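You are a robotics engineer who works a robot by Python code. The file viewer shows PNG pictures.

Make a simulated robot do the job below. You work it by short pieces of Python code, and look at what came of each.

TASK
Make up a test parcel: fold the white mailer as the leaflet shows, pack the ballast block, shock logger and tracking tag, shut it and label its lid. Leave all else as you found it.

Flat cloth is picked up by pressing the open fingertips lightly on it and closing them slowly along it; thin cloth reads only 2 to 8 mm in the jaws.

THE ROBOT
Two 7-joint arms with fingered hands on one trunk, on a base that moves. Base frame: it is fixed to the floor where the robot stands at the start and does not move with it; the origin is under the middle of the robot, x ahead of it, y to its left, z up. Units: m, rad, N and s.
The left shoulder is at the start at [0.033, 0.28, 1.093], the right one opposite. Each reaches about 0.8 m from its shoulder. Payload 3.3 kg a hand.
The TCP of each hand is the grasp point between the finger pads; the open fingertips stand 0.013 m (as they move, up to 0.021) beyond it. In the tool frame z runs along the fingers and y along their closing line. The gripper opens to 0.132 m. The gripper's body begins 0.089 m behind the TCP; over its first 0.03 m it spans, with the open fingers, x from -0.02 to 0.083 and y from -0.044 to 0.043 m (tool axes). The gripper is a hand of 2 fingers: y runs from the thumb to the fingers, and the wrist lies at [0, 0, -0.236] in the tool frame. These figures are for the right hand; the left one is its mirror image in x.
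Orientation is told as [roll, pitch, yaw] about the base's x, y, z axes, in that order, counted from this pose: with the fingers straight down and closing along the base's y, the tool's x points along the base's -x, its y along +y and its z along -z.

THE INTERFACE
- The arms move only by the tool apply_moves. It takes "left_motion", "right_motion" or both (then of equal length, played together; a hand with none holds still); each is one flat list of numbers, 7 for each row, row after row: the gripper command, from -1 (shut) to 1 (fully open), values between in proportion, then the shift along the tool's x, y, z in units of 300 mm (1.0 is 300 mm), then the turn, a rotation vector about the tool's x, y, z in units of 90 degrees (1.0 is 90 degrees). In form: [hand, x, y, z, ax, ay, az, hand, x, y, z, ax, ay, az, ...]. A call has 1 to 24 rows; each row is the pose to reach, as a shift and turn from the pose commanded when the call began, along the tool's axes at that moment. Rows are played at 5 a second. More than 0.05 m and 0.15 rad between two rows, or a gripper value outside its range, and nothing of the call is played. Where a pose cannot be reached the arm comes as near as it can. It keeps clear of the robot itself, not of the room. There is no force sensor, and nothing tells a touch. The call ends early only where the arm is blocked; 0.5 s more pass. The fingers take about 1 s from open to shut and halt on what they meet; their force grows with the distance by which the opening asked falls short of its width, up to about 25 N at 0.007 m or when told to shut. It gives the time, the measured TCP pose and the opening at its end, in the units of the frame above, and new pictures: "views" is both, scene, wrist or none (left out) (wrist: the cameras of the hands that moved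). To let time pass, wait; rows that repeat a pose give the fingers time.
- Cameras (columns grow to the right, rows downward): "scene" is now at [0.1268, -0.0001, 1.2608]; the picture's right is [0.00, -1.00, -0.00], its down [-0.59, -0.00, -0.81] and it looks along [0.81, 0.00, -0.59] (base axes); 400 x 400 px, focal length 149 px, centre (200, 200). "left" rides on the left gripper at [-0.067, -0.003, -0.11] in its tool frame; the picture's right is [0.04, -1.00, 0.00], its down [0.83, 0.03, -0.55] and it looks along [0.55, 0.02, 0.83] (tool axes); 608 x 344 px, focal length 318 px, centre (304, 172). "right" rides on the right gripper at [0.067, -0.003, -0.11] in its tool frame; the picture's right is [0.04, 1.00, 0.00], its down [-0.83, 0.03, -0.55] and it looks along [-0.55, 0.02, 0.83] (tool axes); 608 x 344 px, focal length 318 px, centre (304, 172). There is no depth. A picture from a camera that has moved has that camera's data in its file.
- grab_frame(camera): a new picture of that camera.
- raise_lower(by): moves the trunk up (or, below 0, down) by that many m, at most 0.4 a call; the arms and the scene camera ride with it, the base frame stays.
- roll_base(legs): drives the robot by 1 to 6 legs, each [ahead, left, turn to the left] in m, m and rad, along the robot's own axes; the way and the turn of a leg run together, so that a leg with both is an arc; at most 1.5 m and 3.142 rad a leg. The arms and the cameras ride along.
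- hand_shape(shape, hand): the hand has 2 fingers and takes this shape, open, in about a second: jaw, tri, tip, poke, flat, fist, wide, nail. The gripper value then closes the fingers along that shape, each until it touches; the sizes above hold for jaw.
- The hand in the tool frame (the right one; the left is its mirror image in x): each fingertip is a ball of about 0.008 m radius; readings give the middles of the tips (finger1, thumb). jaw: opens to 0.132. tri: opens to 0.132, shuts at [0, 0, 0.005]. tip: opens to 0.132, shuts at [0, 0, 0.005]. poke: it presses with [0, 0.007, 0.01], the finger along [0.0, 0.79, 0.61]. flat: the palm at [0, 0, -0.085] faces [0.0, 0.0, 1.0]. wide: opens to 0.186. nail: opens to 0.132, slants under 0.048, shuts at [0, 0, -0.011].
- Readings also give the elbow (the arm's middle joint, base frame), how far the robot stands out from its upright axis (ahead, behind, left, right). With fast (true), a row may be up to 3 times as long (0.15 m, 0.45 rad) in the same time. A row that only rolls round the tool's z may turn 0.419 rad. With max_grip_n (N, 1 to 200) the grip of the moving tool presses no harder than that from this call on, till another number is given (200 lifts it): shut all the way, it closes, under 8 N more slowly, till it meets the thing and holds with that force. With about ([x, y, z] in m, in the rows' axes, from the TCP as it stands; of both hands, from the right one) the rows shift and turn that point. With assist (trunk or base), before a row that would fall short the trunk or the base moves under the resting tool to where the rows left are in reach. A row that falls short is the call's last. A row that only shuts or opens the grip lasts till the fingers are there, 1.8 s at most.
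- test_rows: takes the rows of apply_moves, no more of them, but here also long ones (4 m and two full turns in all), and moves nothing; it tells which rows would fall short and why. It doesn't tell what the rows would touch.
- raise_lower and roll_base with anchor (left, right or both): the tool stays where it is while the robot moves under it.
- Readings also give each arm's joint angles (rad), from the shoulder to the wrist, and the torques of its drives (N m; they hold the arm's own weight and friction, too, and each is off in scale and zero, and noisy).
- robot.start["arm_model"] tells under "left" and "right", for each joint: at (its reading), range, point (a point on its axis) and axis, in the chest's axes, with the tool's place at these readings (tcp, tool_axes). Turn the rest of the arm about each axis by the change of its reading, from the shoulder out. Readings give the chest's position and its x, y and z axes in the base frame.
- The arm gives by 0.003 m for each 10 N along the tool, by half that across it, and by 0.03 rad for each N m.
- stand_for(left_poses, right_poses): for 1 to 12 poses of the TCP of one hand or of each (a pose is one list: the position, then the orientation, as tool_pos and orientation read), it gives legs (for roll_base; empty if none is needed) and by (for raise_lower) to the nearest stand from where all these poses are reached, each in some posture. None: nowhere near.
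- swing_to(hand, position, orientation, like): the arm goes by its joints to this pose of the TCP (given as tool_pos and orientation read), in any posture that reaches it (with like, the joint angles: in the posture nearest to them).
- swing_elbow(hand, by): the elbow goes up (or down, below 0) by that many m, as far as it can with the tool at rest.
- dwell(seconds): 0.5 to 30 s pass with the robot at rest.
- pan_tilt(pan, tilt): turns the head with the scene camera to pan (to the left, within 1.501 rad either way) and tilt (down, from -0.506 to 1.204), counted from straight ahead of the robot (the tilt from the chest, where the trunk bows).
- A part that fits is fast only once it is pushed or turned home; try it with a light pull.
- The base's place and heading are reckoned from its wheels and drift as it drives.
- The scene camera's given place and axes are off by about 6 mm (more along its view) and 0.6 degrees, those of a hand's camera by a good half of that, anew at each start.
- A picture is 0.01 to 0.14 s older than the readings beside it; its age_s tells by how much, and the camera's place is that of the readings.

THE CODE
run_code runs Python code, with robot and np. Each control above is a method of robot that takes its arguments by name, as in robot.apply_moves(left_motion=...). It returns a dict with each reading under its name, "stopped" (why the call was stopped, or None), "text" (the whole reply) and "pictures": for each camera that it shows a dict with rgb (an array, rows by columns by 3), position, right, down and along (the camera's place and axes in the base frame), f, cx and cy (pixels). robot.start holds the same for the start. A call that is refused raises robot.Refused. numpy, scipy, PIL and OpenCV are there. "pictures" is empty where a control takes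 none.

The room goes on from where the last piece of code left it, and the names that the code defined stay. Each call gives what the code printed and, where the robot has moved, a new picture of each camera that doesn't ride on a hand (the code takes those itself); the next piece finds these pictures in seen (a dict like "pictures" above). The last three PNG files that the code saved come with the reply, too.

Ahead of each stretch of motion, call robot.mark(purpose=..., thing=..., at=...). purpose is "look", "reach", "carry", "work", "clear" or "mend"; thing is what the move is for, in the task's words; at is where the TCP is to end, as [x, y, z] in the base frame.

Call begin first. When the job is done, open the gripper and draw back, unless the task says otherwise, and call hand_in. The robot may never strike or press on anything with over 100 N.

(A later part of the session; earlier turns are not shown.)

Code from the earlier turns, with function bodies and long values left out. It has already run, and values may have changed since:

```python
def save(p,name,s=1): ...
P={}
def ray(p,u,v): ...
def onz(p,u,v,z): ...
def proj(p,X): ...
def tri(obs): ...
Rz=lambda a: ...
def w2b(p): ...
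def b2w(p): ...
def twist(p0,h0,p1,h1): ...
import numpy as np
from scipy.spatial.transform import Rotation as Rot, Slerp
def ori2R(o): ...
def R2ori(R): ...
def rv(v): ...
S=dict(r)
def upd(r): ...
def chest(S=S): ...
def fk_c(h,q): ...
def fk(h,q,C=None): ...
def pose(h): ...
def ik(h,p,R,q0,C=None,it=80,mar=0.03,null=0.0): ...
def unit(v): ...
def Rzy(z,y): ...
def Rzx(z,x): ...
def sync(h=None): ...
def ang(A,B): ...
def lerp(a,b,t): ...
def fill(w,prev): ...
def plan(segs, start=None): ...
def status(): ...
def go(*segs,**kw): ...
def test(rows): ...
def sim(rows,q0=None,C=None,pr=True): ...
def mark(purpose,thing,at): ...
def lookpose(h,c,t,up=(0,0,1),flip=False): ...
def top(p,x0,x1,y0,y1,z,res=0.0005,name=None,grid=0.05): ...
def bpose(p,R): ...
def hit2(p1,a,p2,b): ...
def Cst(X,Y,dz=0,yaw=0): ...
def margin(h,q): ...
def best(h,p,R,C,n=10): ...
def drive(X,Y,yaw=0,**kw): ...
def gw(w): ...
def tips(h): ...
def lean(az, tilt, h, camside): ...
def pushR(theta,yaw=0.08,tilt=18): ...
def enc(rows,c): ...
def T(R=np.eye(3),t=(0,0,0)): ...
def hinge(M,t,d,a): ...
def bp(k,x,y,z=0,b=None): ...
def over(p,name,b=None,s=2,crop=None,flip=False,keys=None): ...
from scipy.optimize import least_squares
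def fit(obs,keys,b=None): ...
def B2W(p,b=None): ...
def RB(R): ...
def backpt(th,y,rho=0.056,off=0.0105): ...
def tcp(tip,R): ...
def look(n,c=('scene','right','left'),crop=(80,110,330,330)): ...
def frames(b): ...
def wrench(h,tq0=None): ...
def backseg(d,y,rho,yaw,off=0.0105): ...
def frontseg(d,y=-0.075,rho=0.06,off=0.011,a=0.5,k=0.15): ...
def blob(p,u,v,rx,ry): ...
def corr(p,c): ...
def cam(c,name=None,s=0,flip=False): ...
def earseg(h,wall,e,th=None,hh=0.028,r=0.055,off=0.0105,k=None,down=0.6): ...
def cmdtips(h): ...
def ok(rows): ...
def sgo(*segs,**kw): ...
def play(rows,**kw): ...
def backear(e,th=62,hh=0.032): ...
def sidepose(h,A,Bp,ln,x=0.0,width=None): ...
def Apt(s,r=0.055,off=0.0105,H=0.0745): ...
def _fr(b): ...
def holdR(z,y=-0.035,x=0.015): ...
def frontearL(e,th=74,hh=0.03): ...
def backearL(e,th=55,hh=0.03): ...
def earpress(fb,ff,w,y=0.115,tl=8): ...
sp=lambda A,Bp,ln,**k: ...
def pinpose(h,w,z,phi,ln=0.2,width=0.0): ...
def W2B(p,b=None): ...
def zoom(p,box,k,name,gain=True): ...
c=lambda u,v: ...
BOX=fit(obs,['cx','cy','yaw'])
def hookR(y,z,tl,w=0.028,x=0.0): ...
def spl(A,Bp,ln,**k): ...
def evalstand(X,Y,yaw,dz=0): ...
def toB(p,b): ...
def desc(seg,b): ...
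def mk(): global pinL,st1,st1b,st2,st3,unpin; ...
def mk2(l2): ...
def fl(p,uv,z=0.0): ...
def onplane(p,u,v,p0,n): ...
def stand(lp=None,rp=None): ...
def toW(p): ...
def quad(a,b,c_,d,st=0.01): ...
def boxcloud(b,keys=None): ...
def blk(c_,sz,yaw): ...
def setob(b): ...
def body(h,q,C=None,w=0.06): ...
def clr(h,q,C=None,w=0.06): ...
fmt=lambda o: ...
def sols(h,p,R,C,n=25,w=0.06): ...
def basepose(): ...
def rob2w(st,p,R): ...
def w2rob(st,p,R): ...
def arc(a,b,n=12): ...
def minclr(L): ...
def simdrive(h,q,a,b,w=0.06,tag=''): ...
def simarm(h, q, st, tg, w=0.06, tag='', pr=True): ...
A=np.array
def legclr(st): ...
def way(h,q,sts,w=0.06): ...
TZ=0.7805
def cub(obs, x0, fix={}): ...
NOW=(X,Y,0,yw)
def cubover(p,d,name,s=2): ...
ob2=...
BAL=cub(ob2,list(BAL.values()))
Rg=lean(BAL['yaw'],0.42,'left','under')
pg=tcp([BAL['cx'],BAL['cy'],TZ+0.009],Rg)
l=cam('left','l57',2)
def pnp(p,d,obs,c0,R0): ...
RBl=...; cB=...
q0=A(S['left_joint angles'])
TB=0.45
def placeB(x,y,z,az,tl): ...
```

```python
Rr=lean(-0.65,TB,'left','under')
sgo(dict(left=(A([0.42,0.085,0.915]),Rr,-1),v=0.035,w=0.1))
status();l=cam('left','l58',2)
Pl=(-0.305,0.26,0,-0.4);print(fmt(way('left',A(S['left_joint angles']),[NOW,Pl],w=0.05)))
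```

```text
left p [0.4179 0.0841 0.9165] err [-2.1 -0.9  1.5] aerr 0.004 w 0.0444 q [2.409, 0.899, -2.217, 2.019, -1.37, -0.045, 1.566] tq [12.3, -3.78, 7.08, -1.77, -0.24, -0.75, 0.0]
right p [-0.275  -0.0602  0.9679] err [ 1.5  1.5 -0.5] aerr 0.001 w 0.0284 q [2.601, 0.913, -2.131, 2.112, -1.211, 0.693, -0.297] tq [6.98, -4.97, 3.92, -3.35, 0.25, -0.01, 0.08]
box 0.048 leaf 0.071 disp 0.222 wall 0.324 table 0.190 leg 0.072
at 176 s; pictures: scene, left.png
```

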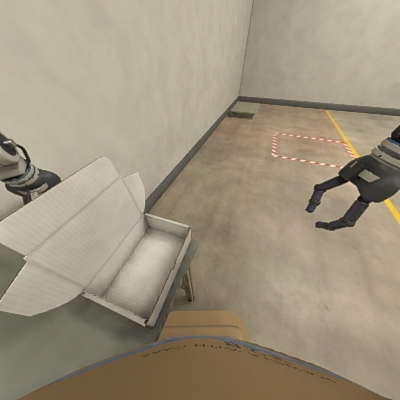

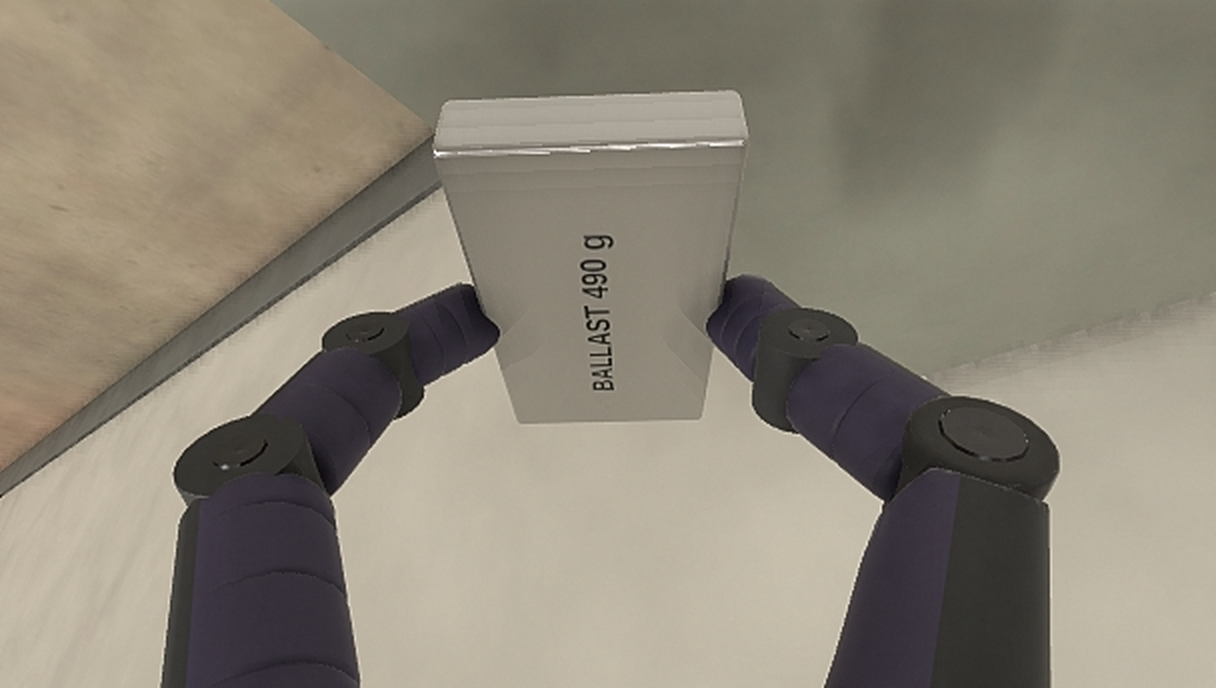

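```python
drive(Pl[0],Pl[1],Pl[3])
status();look(59,('scene','left'),crop=(40,90,290,310));
```

```text
base [-0.3068  0.2625  0.    ] -0.399 None {}
left p [0.2625 0.4802 0.9168] err [0. 0. 0.] aerr 0.000 w 0.0444 q [2.407, 0.901, -2.217, 2.018, -1.368, -0.045, 1.564] tq [12.26, -4.46, 6.96, -1.3, -0.27, -0.8, 0.07]
right p [-0.1091 -0.1227  0.9678] err [0. 0. 0.] aerr 0.000 w 0.0284 q [2.601, 0.913, -2.131, 2.112, -1.211, 0.693, -0.297] tq [7.07, -4.94, 3.96, -3.29, 0.28, -0.05, 0.09]
at 178 s; pictures: scene, scene.png, left.png
```

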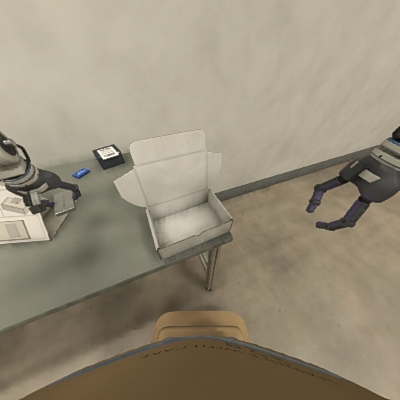

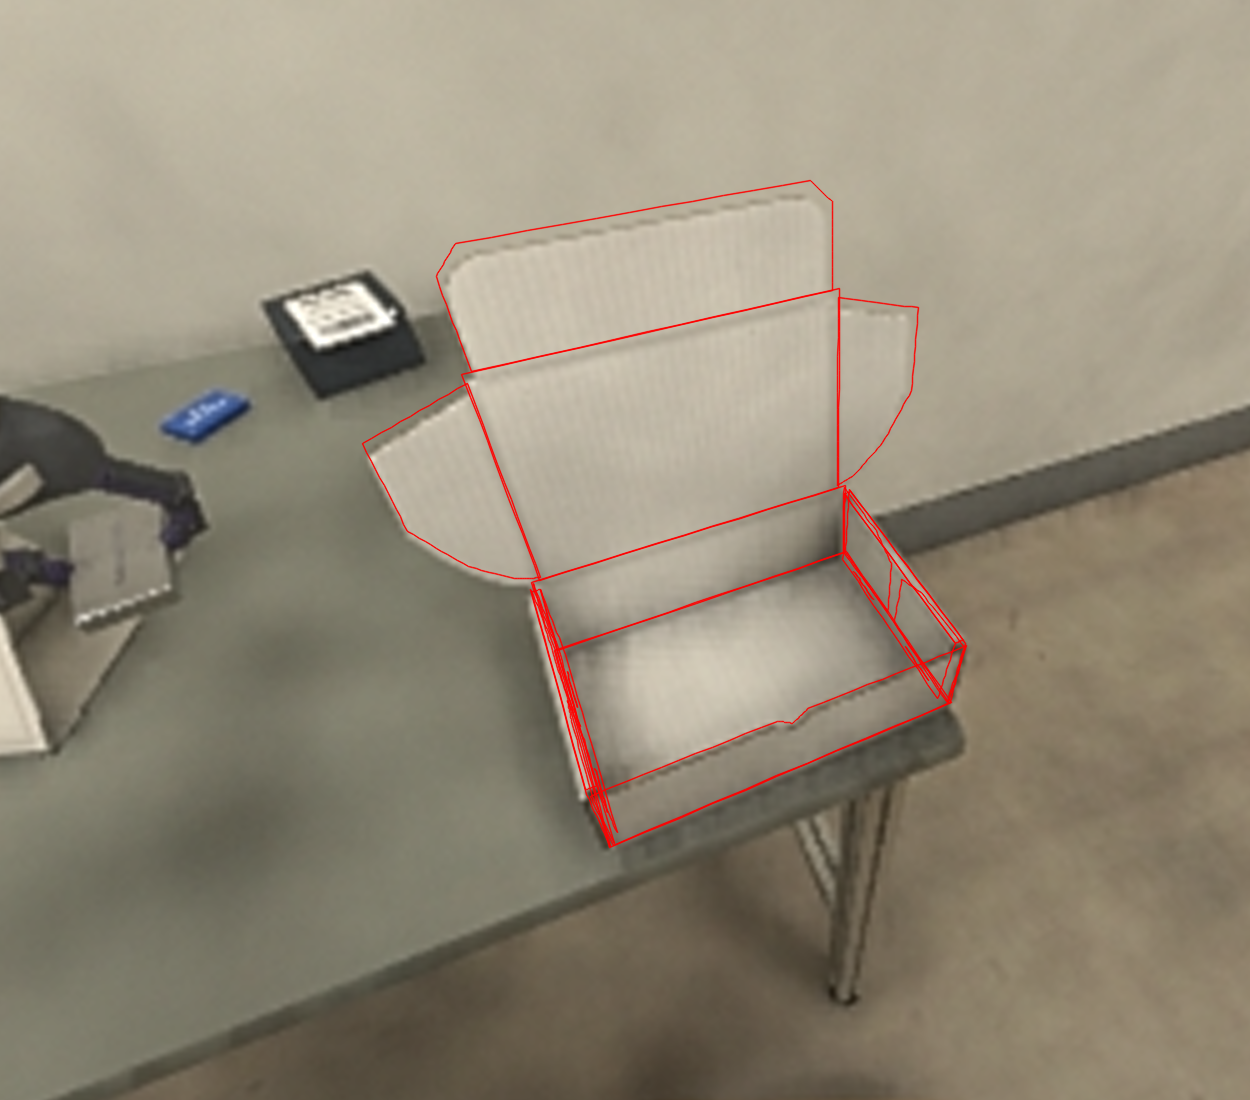

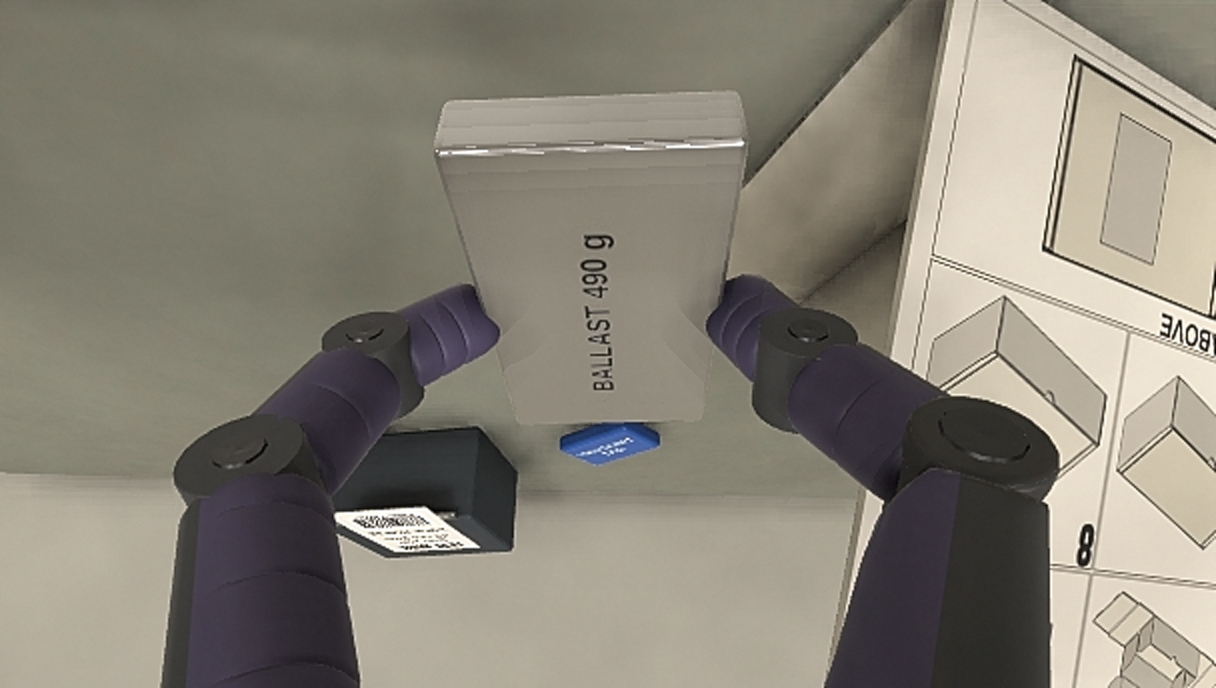

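```python
BOX.update(b=88.3,cy=BOX['cy']+0.002);setob(BOX);TB=0.36
X,Y,yw=basepose();NOW=(X,Y,0,yw);q=A(S['left_joint angles'])
azB=BOX['yaw']-np.pi/2
W1=[(A([0.19,0.43,0.915]),lean(-0.55,0.40,'left','under')),(A([0.105,0.34,0.91]),lean(-1.1,TB,'left','under')),placeB(-0.002,0.08,0.115,-1.45,TB),placeB(0.002,-0.015,0.085,azB,TB),placeB(0.003,-0.045,0.03,azB,TB)]
for w_ in W1: q=simarm('left',q,NOW,[w_],w=0.045)
sgo(*[dict(left=(p,R,-1),v=0.035,w=0.12) for p,R in W1])
status();look(60,('scene','left'),crop=(40,90,290,310));
```

```text
rows 6 err 0.000 mar 0.12 box 0.085 leaf 0.083 disp 0.345 wall 0.519 table 0.190 q [ 2.48  1.07 -2.15  2.28 -1.25  0.07  1.01] elb [0.04 0.69 1.2 ]
 rows 4 err 0.000 mar 0.10 box 0.067 leaf 0.168 disp 0.406 wall 0.582 table 0.193 q [ 2.41  0.87 -2.04  2.41 -1.05  0.16  0.85] elb [0.06 0.64 1.23]
 rows 4 err 0.000 mar 0.18 box 0.032 leaf 0.277 disp 0.463 wall 0.618 table 0.186 q [ 2.22  0.47 -1.98  2.02 -0.9   0.24  0.57] elb [0.09 0.52 1.23]
 rows 3 err 0.000 mar 0.56 box 0.025 leaf 0.299 disp 0.485 wall 0.610 table 0.156 q [ 2.09  0.16 -2.    1.63 -0.83  0.29  0.44] elb [0.09 0.42 1.21]
 rows 2 err 0.000 mar 0.44 box 0.022 leaf 0.307 disp 0.499 wall 0.608 table 0.101 q [ 1.95  0.04 -2.06  1.48 -0.77  0.23  0.4 ] elb [0.09 0.39 1.17]
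left p [0.1139 0.0866 0.8169] err [ 0.7  1.5 -1.3] aerr 0.007 w 0.0444 q [1.946, 0.054, -2.044, 1.492, -0.789, 0.223, 0.391] tq [16.64, 2.42, 6.96, -1.74, 0.84, -0.25, 0.0]
right p [-0.111  -0.1241  0.9686] err [-1.9 -1.4  0.8] aerr 0.003 w 0.0284 q [2.602, 0.913, -2.129, 2.115, -1.211, 0.695, -0.293] tq [6.48, -5.55, 3.68, -3.56, 0.27, -0.03, 0.03]
at 183 s; pictures: scene, scene.png, left.png
```

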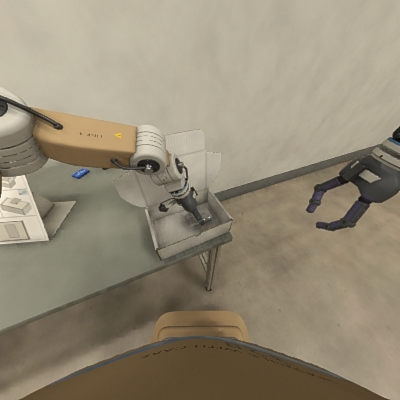

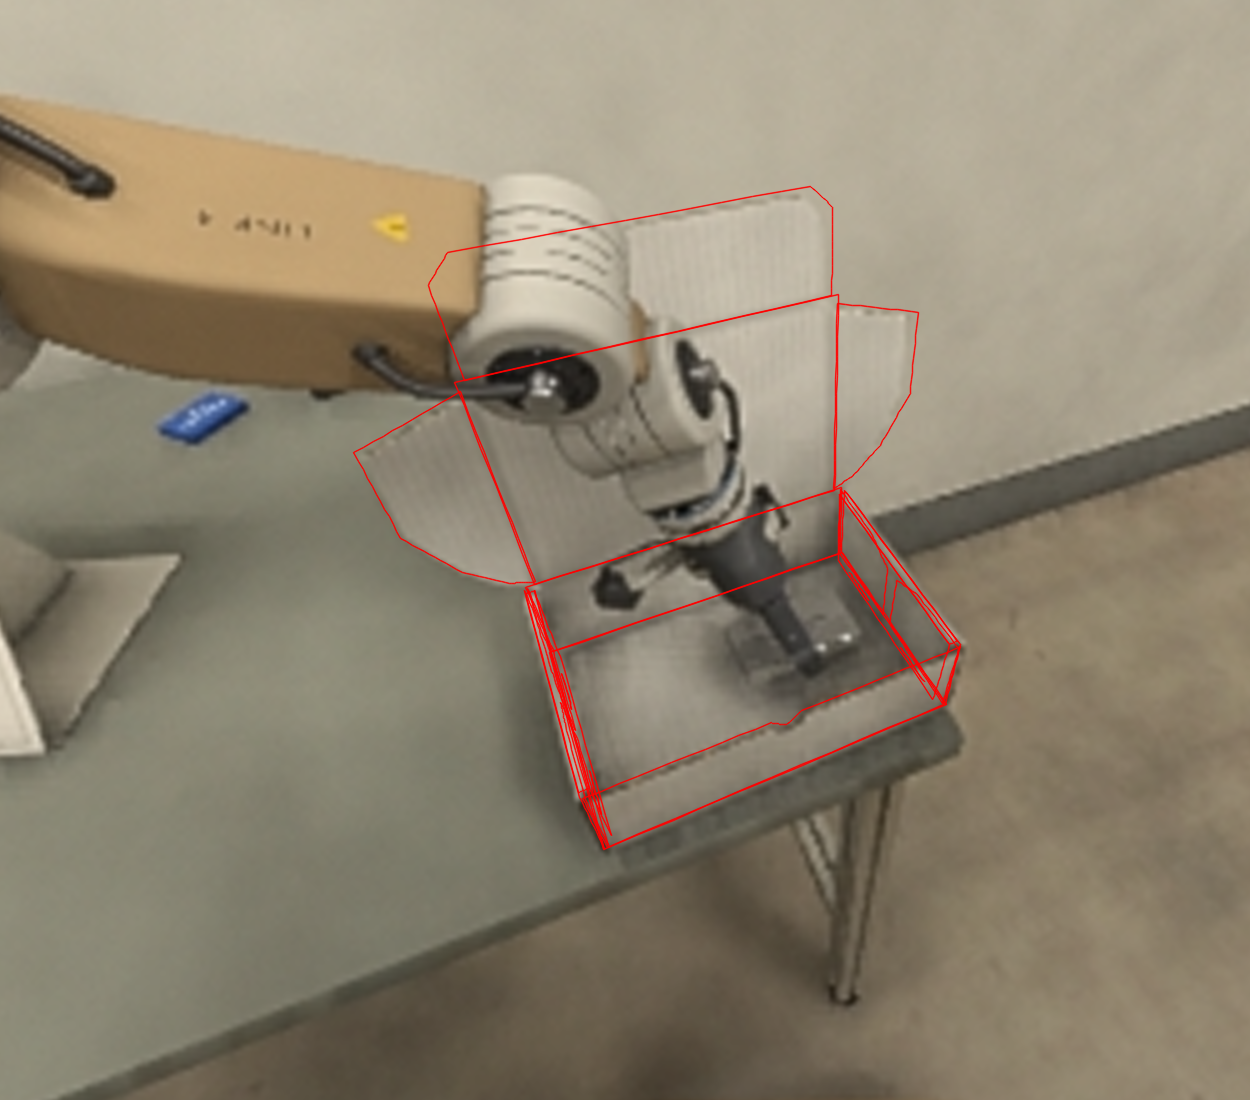

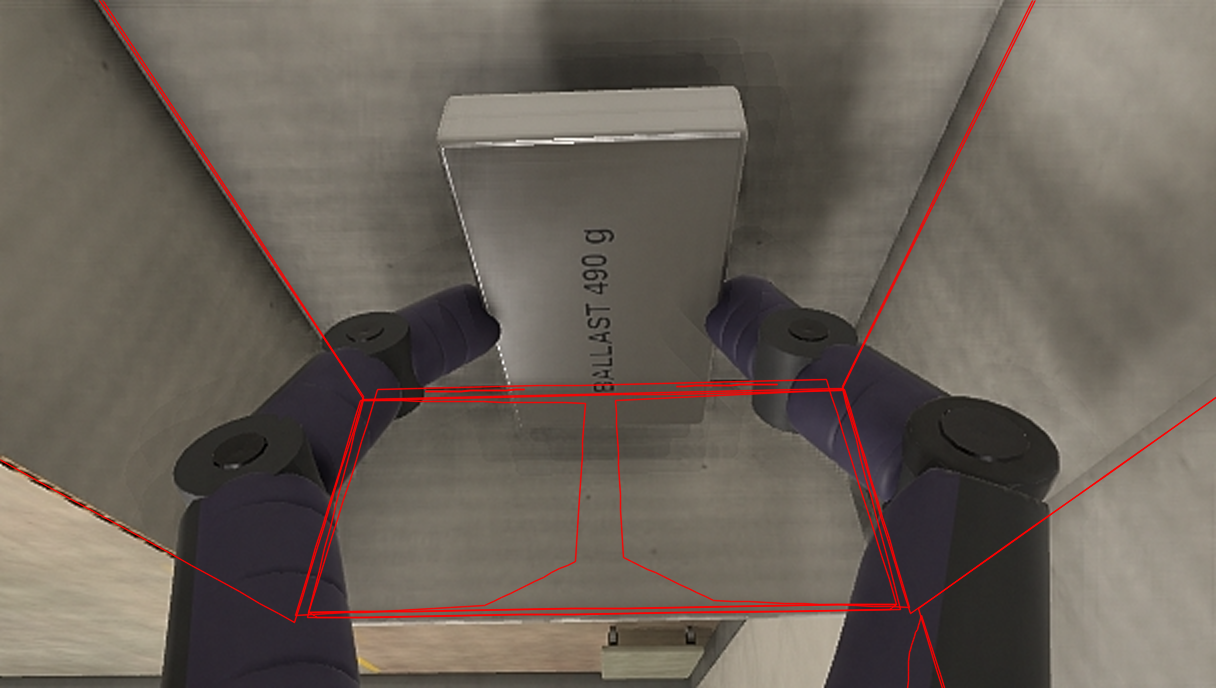

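```python
p1,R1=placeB(0.002,-0.050,0.0112,azB,TB)
sgo(dict(left=(p1,R1,-1),n=2),dict(left=(p1,R1,gw(0.066))))
mark('clear','ballast block',B2W([0,0.0,0.11]))
p2,R2=placeB(-0.002,-0.03,0.07,azB,TB);p3,R3=placeB(-0.008,0.05,0.125,azB+0.1,TB)
sgo(dict(left=(p2,R2,gw(0.066))),dict(left=(p3,R3,gw(0.066))))
status();look(61,('scene','left'),crop=(40,90,290,310))
LOG=dict(cx=0.648,cy=0.868,yaw=0.3,L=0.08,W=0.045,H=0.018)
for st in[(-0.135,0.85,0,-1.2),(-0.135,0.95,0,-1.0),(-0.135,0.92,0,-1.2),(-0.135,0.92,0.1,-1.2),(-0.135,0.80,0.1,-1.3),(-0.135,0.95,0.1,-1.0)]:
    C=Cst(*st);print(st,'leg %.3f'%legclr(st))
    for az,tl in[(0.3,0.1),(-1.27,0.2),(-1.27,0.4),(-1.27,0.6)]:
        o=sols('left',A([0.648,0.868,0.795]),lean(az,tl,'left','under'),C,10,w=0.09)
        o=[x for x in o if x[2][2]<0 and x[2][0]>0]
        print('  ',az,tl,len(o),*(('m%.2f'%o[0][1],np.round(o[0][2],2),fmt(o[0][3])) if o else ()))
```

```text
left p [0.1012 0.1801 0.9121] err [ 1.5  0.2 -1.1] aerr 0.004 w 0.066 q [2.225, 0.384, -1.946, 1.953, -0.908, 0.257, 0.607] tq [11.73, 0.62, 5.67, -1.75, 0.17, -0.12, 0.0]
right p [-0.1107 -0.1243  0.9686] err [-1.6 -1.6  0.8] aerr 0.003 w 0.0284 q [2.602, 0.913, -2.131, 2.11, -1.213, 0.695, -0.298] tq [6.47, -5.56, 3.93, -3.24, 0.3, -0.03, 0.08]
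(-0.135, 0.85, 0, -1.2) leg 0.079
   0.3 0.1 1 m0.03 [ 2.2   1.3  -2.54  0.82 -1.3   0.3   1.01] box 0.536 leaf 0.012 disp 0.347 wall 0.101 table 0.096
   -1.27 0.2 4 m0.03 [ 2.32  1.42 -2.54  0.76 -1.28  0.41 -0.71] box 0.536 leaf 0.003 disp 0.405 wall 0.067 table 0.094
   -1.27 0.4 8 m0.14 [ 2.23  1.67 -2.09  0.85 -1.33  0.21 -0.85] box 0.536 leaf 0.003 disp 0.404 wall 0.069 table 0.074
   -1.27 0.6 6 m0.22 [ 2.23  1.84 -2.    0.95 -1.24  0.27 -0.91] box 0.536 leaf 0.031 disp 0.404 wall 0.072 table 0.050
(-0.135, 0.95, 0, -1.0) leg 0.069
   0.3 0.1 0
   -1.27 0.2 0
   -1.27 0.4 7 m0.43 [ 1.73  1.   -1.99  0.64 -1.04  0.51 -0.47] box 0.676 leaf 0.001 disp 0.404 wall 0.069 table 0.074
   -1.27 0.6 7 m0.36 [ 1.26  1.2  -1.1   0.81 -1.11  0.2  -0.68] box 0.676 leaf 0.044 disp 0.404 wall 0.072 table 0.050
(-0.135, 0.92, 0, -1.2) leg 0.029
   0.3 0.1 3 m0.03 [ 2.    1.08 -2.54  0.71 -1.21  0.5   1.17] box 0.604 leaf 0.008 disp 0.347 wall 0.101 table 0.096
   -1.27 0.2 6 m0.13 [ 2.08  1.27 -2.44  0.77 -1.16  0.5  -0.49] box 0.604 leaf 0.004 disp 0.405 wall 0.067 table 0.094
   -1.27 0.4 8 m0.19 [ 0.79  1.5  -0.67  0.9  -1.28  0.18 -0.68] box 0.604 leaf 0.015 disp 0.404 wall 0.069 table 0.074
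   -1.27 0.6 7 m0.30 [ 2.41  1.76 -2.27  1.08 -1.11  0.24 -0.67] box 0.604 leaf 0.043 disp 0.404 wall 0.072 table 0.050
(-0.135, 0.92, 0.1, -1.2) leg 0.029
   0.3 0.1 8 m0.36 [ 1.47  1.   -2.2   0.45 -1.03  0.54  1.17] box 0.603 leaf 0.017 disp 0.347 wall 0.101 table 0.096
   -1.27 0.2 4 m0.11 [ 1.66  1.23 -2.46  0.78 -0.65  0.62 -0.17] box 0.626 leaf 0.018 disp 0.405 wall 0.067 table 0.094
   -1.27 0.4 6 m0.53 [ 0.66  1.38 -0.89  0.79 -0.94  0.33 -0.64] box 0.626 leaf 0.017 disp 0.404 wall 0.069 table 0.074
   -1.27 0.6 6 m0.17 [ 1.54  1.53 -2.4   1.06 -0.06  0.52 -0.06] box 0.626 leaf 0.029 disp 0.404 wall 0.072 table 0.050
(-0.135, 0.8, 0.1, -1.3) leg 0.130
   0.3 0.1 4 m0.50 [ 0.64  1.58 -1.26  0.87 -0.96  0.34  1.03] box 0.494 leaf 0.037 disp 0.347 wall 0.101 table 0.096
   -1.27 0.2 6 m0.36 [ 1.45  1.65 -2.2   0.83 -0.72  0.63 -0.5 ] box 0.494 leaf 0.026 disp 0.405 wall 0.067 table 0.094
   -1.27 0.4 7 m0.06 [ 2.14  1.82 -2.5   0.72 -0.91  0.57 -0.87] box 0.494 leaf 0.004 disp 0.404 wall 0.069 table 0.074
   -1.27 0.6 7 m0.03 [ 1.96  1.93 -2.54  0.83 -0.48  0.76 -0.64] box 0.494 leaf -0.004 disp 0.404 wall 0.072 table 0.050
(-0.135, 0.95, 0.1, -1.0) leg 0.069
   0.3 0.1 0
   -1.27 0.2 0
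   -1.27 0.4 9 m0.07 [ 1.55  0.93 -2.5   0.68 -0.26  0.68  0.12] box 0.678 leaf -0.002 disp 0.404 wall 0.069 table 0.074
   -1.27 0.6 9 m0.12 [ 1.51  1.08 -2.45  0.84  0.01  0.56  0.16] box 0.682 leaf 0.032 disp 0.404 wall 0.072 table 0.050
at 186 s; pictures: scene, scene.png, left.png
```

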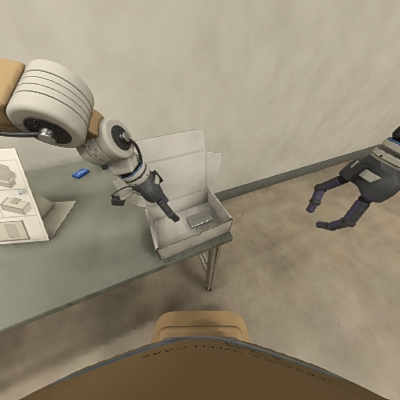

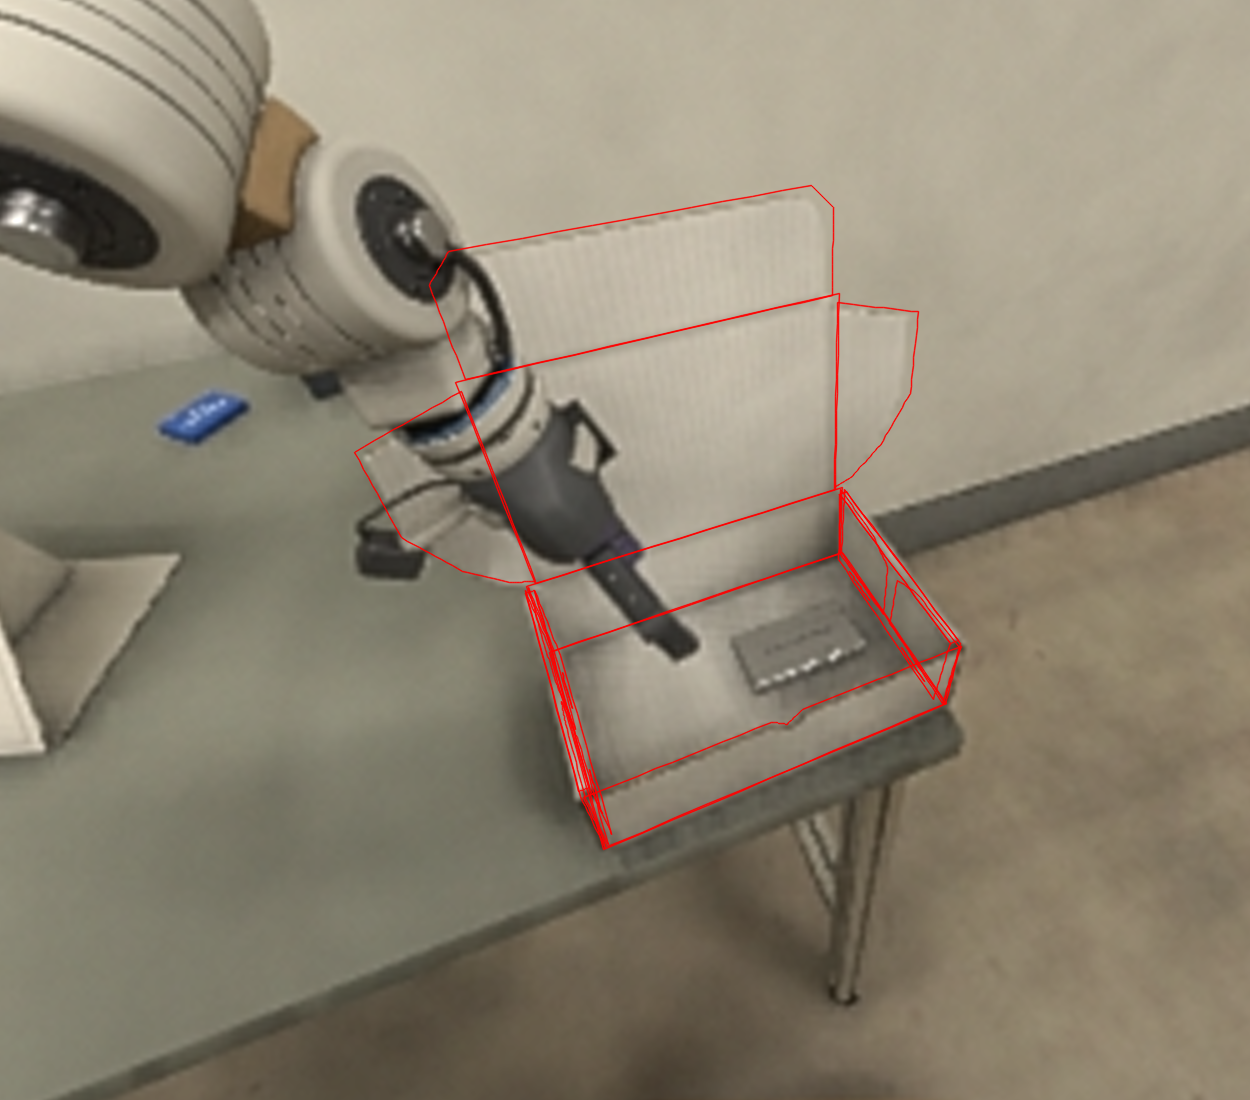

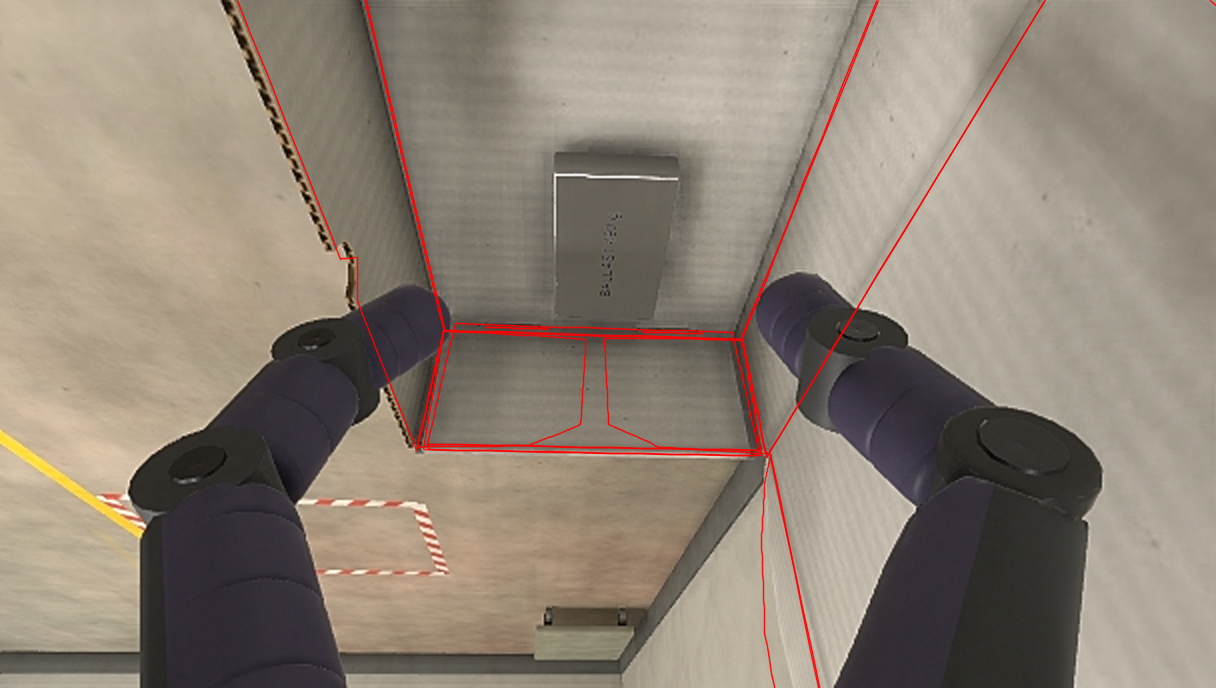

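```python
out=[]
seeds=[A([1.6,1.2,-2.0,0.9,-1.0,0.3,0.5]),A([0.7,1.5,-1.1,0.9,-1.0,0.3,0.5]),A([1.2,1.3,-1.55,0.9,-1.0,0.3,0.5])]
for X in(-0.125,):
 for Y in(0.62,0.7,0.78,0.86,0.94):
  for yw in(-1.0,-1.2,-1.45):
   for dz in(0,0.1,0.17,0.24):
    st=(X,Y,dz,yw)
    if legclr(st)<0.04: continue
    C=Cst(*st)
    for az,tl in[(0.3,0.0),(0.3,0.12),(-1.27,0.0),(-1.27,0.6),(-1.27,0.75),(1.87,0.25)]:
        R=lean(az,tl,'left','under' if az<1 else 'top');b_=None
        if np.linalg.norm(A([0.648,0.868,0.795])-R[:,2]*0.236-fk('left',np.zeros(7),C)[2][1])>0.6: continue
        for s0 in seeds:
            s0=s0.copy();s0[6]=1.0 if az==0.3 else -0.5
            q,e=ik('left',A([0.648,0.868,0.795]),R,s0,C,it=40)
            if e<1e-3:
                o=clr('left',q,C,0.08);v=min(o.values())
                if b_ is None or v>b_[0]: b_=(v,st,az,tl,q,o)
        if b_: out.append(b_)
out.sort(key=lambda t:-t[0])
for v,st,az,tl,q,o in out[:25]: print('%.3f'%v,st,az,tl,np.round(q,2),'leaf %.3f'%o['leaf'])
```

```text
0.045 (-0.125, 0.86, 0.1, -1.45) -1.27 0.0 [ 0.43  1.66 -1.41  0.9  -0.68  0.65 -0.25] leaf 0.045
0.045 (-0.125, 0.86, 0.1, -1.45) 0.3 0.0 [ 0.42  1.67 -1.41  0.9  -0.67  0.65  1.32] leaf 0.045
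0.044 (-0.125, 0.78, 0.1, -1.45) -1.27 0.0 [ 1.03  1.75 -2.18  0.89 -0.49  0.73 -0.27] leaf 0.044
0.044 (-0.125, 0.78, 0.1, -1.45) 0.3 0.0 [ 1.02  1.75 -2.18  0.89 -0.49  0.73  1.3 ] leaf 0.044
0.044 (-0.125, 0.94, 0, -1.0) -1.27 0.6 [ 1.08  1.24 -0.84  0.92 -1.15  0.12 -0.68] leaf 0.044
0.042 (-0.125, 0.86, 0.17, -1.45) 0.3 0.0 [ 0.6   1.45 -1.88  0.7  -0.31  0.73  1.58] leaf 0.042
0.042 (-0.125, 0.86, 0.17, -1.45) -1.27 0.0 [ 0.6   1.45 -1.89  0.7  -0.31  0.73  0.01] leaf 0.042
0.039 (-0.125, 0.94, 0.1, -1.0) -1.27 0.6 [ 0.96  1.11 -1.04  0.72 -0.85  0.29 -0.72] leaf 0.039
0.039 (-0.125, 0.78, 0.1, -1.45) 0.3 0.12 [ 0.51  1.82 -1.88  1.17 -0.18  0.5   1.57] leaf 0.039
0.039 (-0.125, 0.86, 0.17, -1.45) 0.3 0.12 [ 0.71  1.55 -1.88  0.96 -0.39  0.43  1.54] leaf 0.039
0.039 (-0.125, 0.86, 0.1, -1.45) 0.3 0.12 [ 0.41  1.76 -1.44  1.17 -0.55  0.41  1.48] leaf 0.039
0.039 (-0.125, 0.7, 0.1, -1.2) 0.3 0.12 [ 0.48  1.65 -1.29  0.96 -0.77  0.41  1.06] leaf 0.039
0.039 (-0.125, 0.78, 0.17, -1.2) 0.3 0.12 [ 1.17  1.34 -2.12  0.81 -0.63  0.42  1.28] leaf 0.039
0.039 (-0.125, 0.7, 0.17, -1.2) 0.3 0.12 [ 0.72  1.44 -1.8   0.76 -0.5   0.51  1.22] leaf 0.039
0.039 (-0.125, 0.78, 0.17, -1.45) 0.3 0.12 [ 0.82  1.54 -2.54  0.93  0.21  0.49  1.9 ] leaf 0.039
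0.037 (-0.125, 0.86, 0.17, -1.2) 0.3 0.12 [ 1.21  1.16 -2.05  0.66 -0.79  0.4   1.27] leaf 0.037
0.037 (-0.125, 0.78, 0.1, -1.2) 0.3 0.12 [ 1.55  1.51 -2.06  0.94 -1.02  0.22  1.03] leaf 0.037
0.037 (-0.125, 0.7, 0.1, -1.45) 0.3 0.12 [ 1.17  1.9  -2.43  0.99 -0.31  0.58  1.28] leaf 0.037
0.035 (-0.125, 0.86, 0, -1.0) -1.27 0.6 [ 0.89  1.46 -0.87  1.03 -1.03  0.34 -0.66] leaf 0.035
0.035 (-0.125, 0.78, 0.1, -1.45) 1.87 0.25 [ 1.25  1.48 -2.54  0.59 -0.76  0.86 -0.34] leaf 0.035
0.034 (-0.125, 0.86, 0.1, -1.2) 0.3 0.12 [ 1.53  1.32 -2.04  0.86 -1.06  0.23  1.14] leaf 0.034
0.034 (-0.125, 0.78, 0.1, -1.2) -1.27 0.0 [ 1.43  1.33 -2.18  0.57 -1.01  0.62 -0.63] leaf 0.034
0.033 (-0.125, 0.78, 0.1, -1.2) 0.3 0.0 [ 1.42  1.33 -2.17  0.57 -1.02  0.62  0.94] leaf 0.033
0.033 (-0.125, 0.62, 0.1, -1.2) 0.3 0.12 [ 0.97  1.68 -2.03  0.83 -0.54  0.61  1.06] leaf 0.033
0.033 (-0.125, 0.7, 0.1, -1.2) -1.27 0.0 [ 1.36  1.45 -2.31  0.57 -0.83  0.77 -0.62] leaf 0.033
at 186 s; pictures: none, as the robot has not moved
```

```python
zoom(P['s59'],(0,150,110,260),9,'z1.png')
LEAF=np.vstack([quad((0.249,0.586,0.7805),(0.369,0.99,0.7805),(0.518,0.945,1.045),(0.394,0.542,1.041)),quad((0.426,0.529,0.7805),(0.546,0.933,0.7805),(0.466,0.96,0.95),(0.343,0.557,0.95))])
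setob(BOX)
out=[]
for Y in(0.62,0.7,0.78,0.86):
  for yw in(-1.2,-1.35,-1.5):
   for dz in(0.08,0.14,0.2):
    st=(-0.125,Y,dz,yw)
    if legclr(st)<0.04: continue
    C=Cst(*st)
    for az,tl in[(0.3,0.0),(0.3,0.1)]:
        R=lean(az,tl,'left','under');row=[]
        for s0 in seeds:
            s0=s0.copy();s0[6]=1.0
            q,e=ik('left',A([0.648,0.868,0.795]),R,s0,C,it=40)
            row.append(clr('left',q,C,0.07)['leaf'] if e<1e-3 else -1)
        if min(row)>0: print(st,tl,np.round(row,3),np.round(q,2))
```

```text
(-0.125, 0.62, 0.08, -1.2) 0.0 [0.019 0.022 0.013] [ 0.71  1.51 -1.91  0.42 -0.6   1.01  0.99]
(-0.125, 0.62, 0.08, -1.2) 0.1 [0.028 0.032 0.031] [ 1.    1.69 -1.92  0.77 -0.73  0.63  0.91]
(-0.125, 0.62, 0.14, -1.2) 0.1 [0.025 0.028 0.026] [ 0.66  1.52 -2.21  0.7   0.06  0.73  1.58]
(-0.125, 0.62, 0.08, -1.35) 0.1 [0.026 0.027 0.028] [ 1.27  1.86 -2.49  0.79 -0.39  0.75  1.11]
(-0.125, 0.7, 0.08, -1.2) 0.0 [0.027 0.015 0.015] [ 1.18  1.37 -2.01  0.32 -1.09  0.79  0.67]
(-0.125, 0.7, 0.08, -1.2) 0.1 [0.032 0.037 0.034] [ 1.06  1.65 -1.64  0.87 -1.01  0.35  0.86]
(-0.125, 0.7, 0.14, -1.2) 0.0 [0.034 0.021 0.023] [ 0.8   1.29 -1.9   0.32 -0.7   0.89  1.02]
(-0.125, 0.7, 0.14, -1.2) 0.1 [0.041 0.041 0.042] [ 0.85  1.52 -1.78  0.8  -0.66  0.5   1.09]
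(-0.125, 0.7, 0.2, -1.2) 0.1 [0.03  0.027 0.032] [ 0.58  1.28 -1.78  0.51 -0.4   0.65  1.28]
(-0.125, 0.7, 0.08, -1.35) 0.0 [0.031 0.037 0.037] [ 1.03  1.73 -2.14  0.76 -0.61  0.81  1.09]
(-0.125, 0.7, 0.08, -1.35) 0.1 [0.032 0.037 0.039] [ 1.01  1.85 -1.99  1.   -0.63  0.54  1.1 ]
(-0.125, 0.7, 0.14, -1.35) 0.0 [0.02 0.02 0.02] [-0.25  1.41 -1.6   0.44  0.55  0.88  2.1 ]
(-0.125, 0.7, 0.14, -1.35) 0.1 [0.038 0.036 0.037] [ 0.97  1.64 -2.49  0.91  0.01  0.6   1.6 ]
(-0.125, 0.7, 0.2, -1.35) 0.1 [0.018 0.025 0.019] [-0.07  1.25 -1.84  0.35  0.49  0.71  2.12]
(-0.125, 0.7, 0.08, -1.5) 0.1 [0.03  0.033 0.035] [ 1.21  1.98 -2.43  0.95 -0.39  0.65  1.2 ]
(-0.125, 0.78, 0.08, -1.2) 0.0 [0.029 0.02  0.021] [ 1.34  1.27 -1.93  0.33 -1.24  0.56  0.68]
(-0.125, 0.78, 0.08, -1.2) 0.1 [0.032 0.029 0.031] [ 1.22  1.52 -1.58  0.87 -1.17  0.17  0.91]
(-0.125, 0.78, 0.14, -1.2) 0.0 [0.036 0.025 0.025] [ 1.06  1.17 -2.    0.31 -0.9   0.78  0.97]
(-0.125, 0.78, 0.14, -1.2) 0.1 [0.043 0.039 0.042] [ 1.01  1.4  -1.65  0.77 -0.92  0.32  1.02]
(-0.125, 0.78, 0.2, -1.2) 0.0 [0.01 0.01 0.01] [ 0.74  1.07 -2.31  0.2  -0.01  0.98  1.83]
(-0.125, 0.78, 0.2, -1.2) 0.1 [0.037 0.032 0.036] [ 0.83  1.17 -1.74  0.44 -0.71  0.53  1.1 ]
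(-0.125, 0.78, 0.08, -1.35) 0.0 [0.035 0.042 0.039] [ 0.96  1.64 -1.7   0.76 -0.99  0.58  0.94]
(-0.125, 0.78, 0.08, -1.35) 0.1 [0.033 0.042 0.041] [ 0.99  1.77 -1.7   1.06 -0.87  0.37  1.11]
(-0.125, 0.78, 0.14, -1.35) 0.0 [0.044 0.044 0.045] [ 0.77  1.53 -1.91  0.75 -0.5   0.72  1.32]
(-0.125, 0.78, 0.14, -1.35) 0.1 [0.046 0.045 0.045] [ 0.82  1.62 -1.88  0.98 -0.51  0.47  1.34]
(-0.125, 0.78, 0.2, -1.35) 0.0 [0.022 0.018 0.026] [ 0.37  1.25 -1.79  0.37 -0.15  0.89  1.6 ]
(-0.125, 0.78, 0.2, -1.35) 0.1 [0.037 0.041 0.039] [ 0.53  1.41 -1.89  0.75 -0.19  0.56  1.58]
(-0.125, 0.78, 0.08, -1.5) 0.0 [0.033 0.041 0.042] [ 1.08  1.84 -2.21  0.9  -0.55  0.75  1.23]
(-0.125, 0.78, 0.08, -1.5) 0.1 [0.033 0.039 0.041] [ 1.03  1.94 -2.08  1.11 -0.55  0.51  1.26]
(-0.125, 0.78, 0.14, -1.5) 0.0 [0.024 0.024 0.024] [-0.53  1.36 -1.53  0.41  0.82  0.77  2.43]
(-0.125, 0.78, 0.14, -1.5) 0.1 [0.043 0.04  0.04 ] [ 0.82  1.66 -2.54  0.98  0.22  0.54  1.86]
(-0.125, 0.78, 0.2, -1.5) 0.1 [0.029 0.032 0.03 ] [-0.18  1.26 -1.99  0.4   0.71  0.55  2.44]
(-0.125, 0.86, 0.08, -1.2) 0.0 [0.022 0.016 0.016] [ 1.45  1.09 -2.14  0.33 -1.19  0.65  0.89]
(-0.125, 0.86, 0.08, -1.2) 0.1 [0.031 0.018 0.026] [ 1.36  1.32 -1.62  0.75 -1.25  0.1   0.96]
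(-0.125, 0.86, 0.14, -1.2) 0.0 [0.02  0.017 0.017] [ 1.21  1.02 -2.24  0.29 -0.84  0.84  1.19]
(-0.125, 0.86, 0.14, -1.2) 0.1 [0.038 0.032 0.036] [ 1.17  1.19 -1.67  0.58 -1.05  0.26  1.  ]
(-0.125, 0.86, 0.2, -1.2) 0.1 [0.026 0.02  0.02 ] [ 1.    0.95 -2.05  0.25 -0.69  0.66  1.29]
(-0.125, 0.86, 0.08, -1.35) 0.0 [0.034 0.025 0.03 ] [ 1.17  1.45 -1.59  0.56 -1.25  0.38  0.82]
(-0.125, 0.86, 0.08, -1.35) 0.1 [0.033 0.037 0.035] [ 1.12  1.62 -1.56  0.98 -1.11  0.2   1.08]
(-0.125, 0.86, 0.14, -1.35) 0.0 [0.042 0.032 0.038] [ 0.95  1.33 -1.74  0.49 -0.94  0.61  1.03]
(-0.125, 0.86, 0.14, -1.35) 0.1 [0.045 0.044 0.045] [ 0.91  1.5  -1.65  0.89 -0.84  0.33  1.21]
(-0.125, 0.86, 0.2, -1.35) 0.0 [0.028 0.018 0.018] [ 0.69  1.11 -1.98  0.23 -0.43  0.91  1.49]
(-0.125, 0.86, 0.2, -1.35) 0.1 [0.039 0.041 0.041] [ 0.73  1.29 -1.69  0.63 -0.63  0.47  1.31]
(-0.125, 0.86, 0.08, -1.5) 0.0 [0.036 0.044 0.043] [ 0.95  1.75 -1.83  0.91 -0.81  0.62  1.19]
(-0.125, 0.86, 0.08, -1.5) 0.1 [0.033 0.042 0.042] [ 0.98  1.84 -1.8   1.12 -0.78  0.4   1.27]
(-0.125, 0.86, 0.14, -1.5) 0.0 [0.045 0.044 0.045] [ 0.81  1.6  -2.14  0.86 -0.24  0.72  1.62]
(-0.125, 0.86, 0.14, -1.5) 0.1 [0.046 0.043 0.045] [ 0.82  1.68 -2.01  1.04 -0.38  0.48  1.54]
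(-0.125, 0.86, 0.2, -1.5) 0.0 [0.024 0.032 0.029] [ 0.18  1.31 -1.84  0.47  0.21  0.82  2.03]
(-0.125, 0.86, 0.2, -1.5) 0.1 [0.038 0.039 0.038] [ 0.49  1.44 -2.05  0.81  0.03  0.54  1.88]
at 186 s; pictures: z1.png
```

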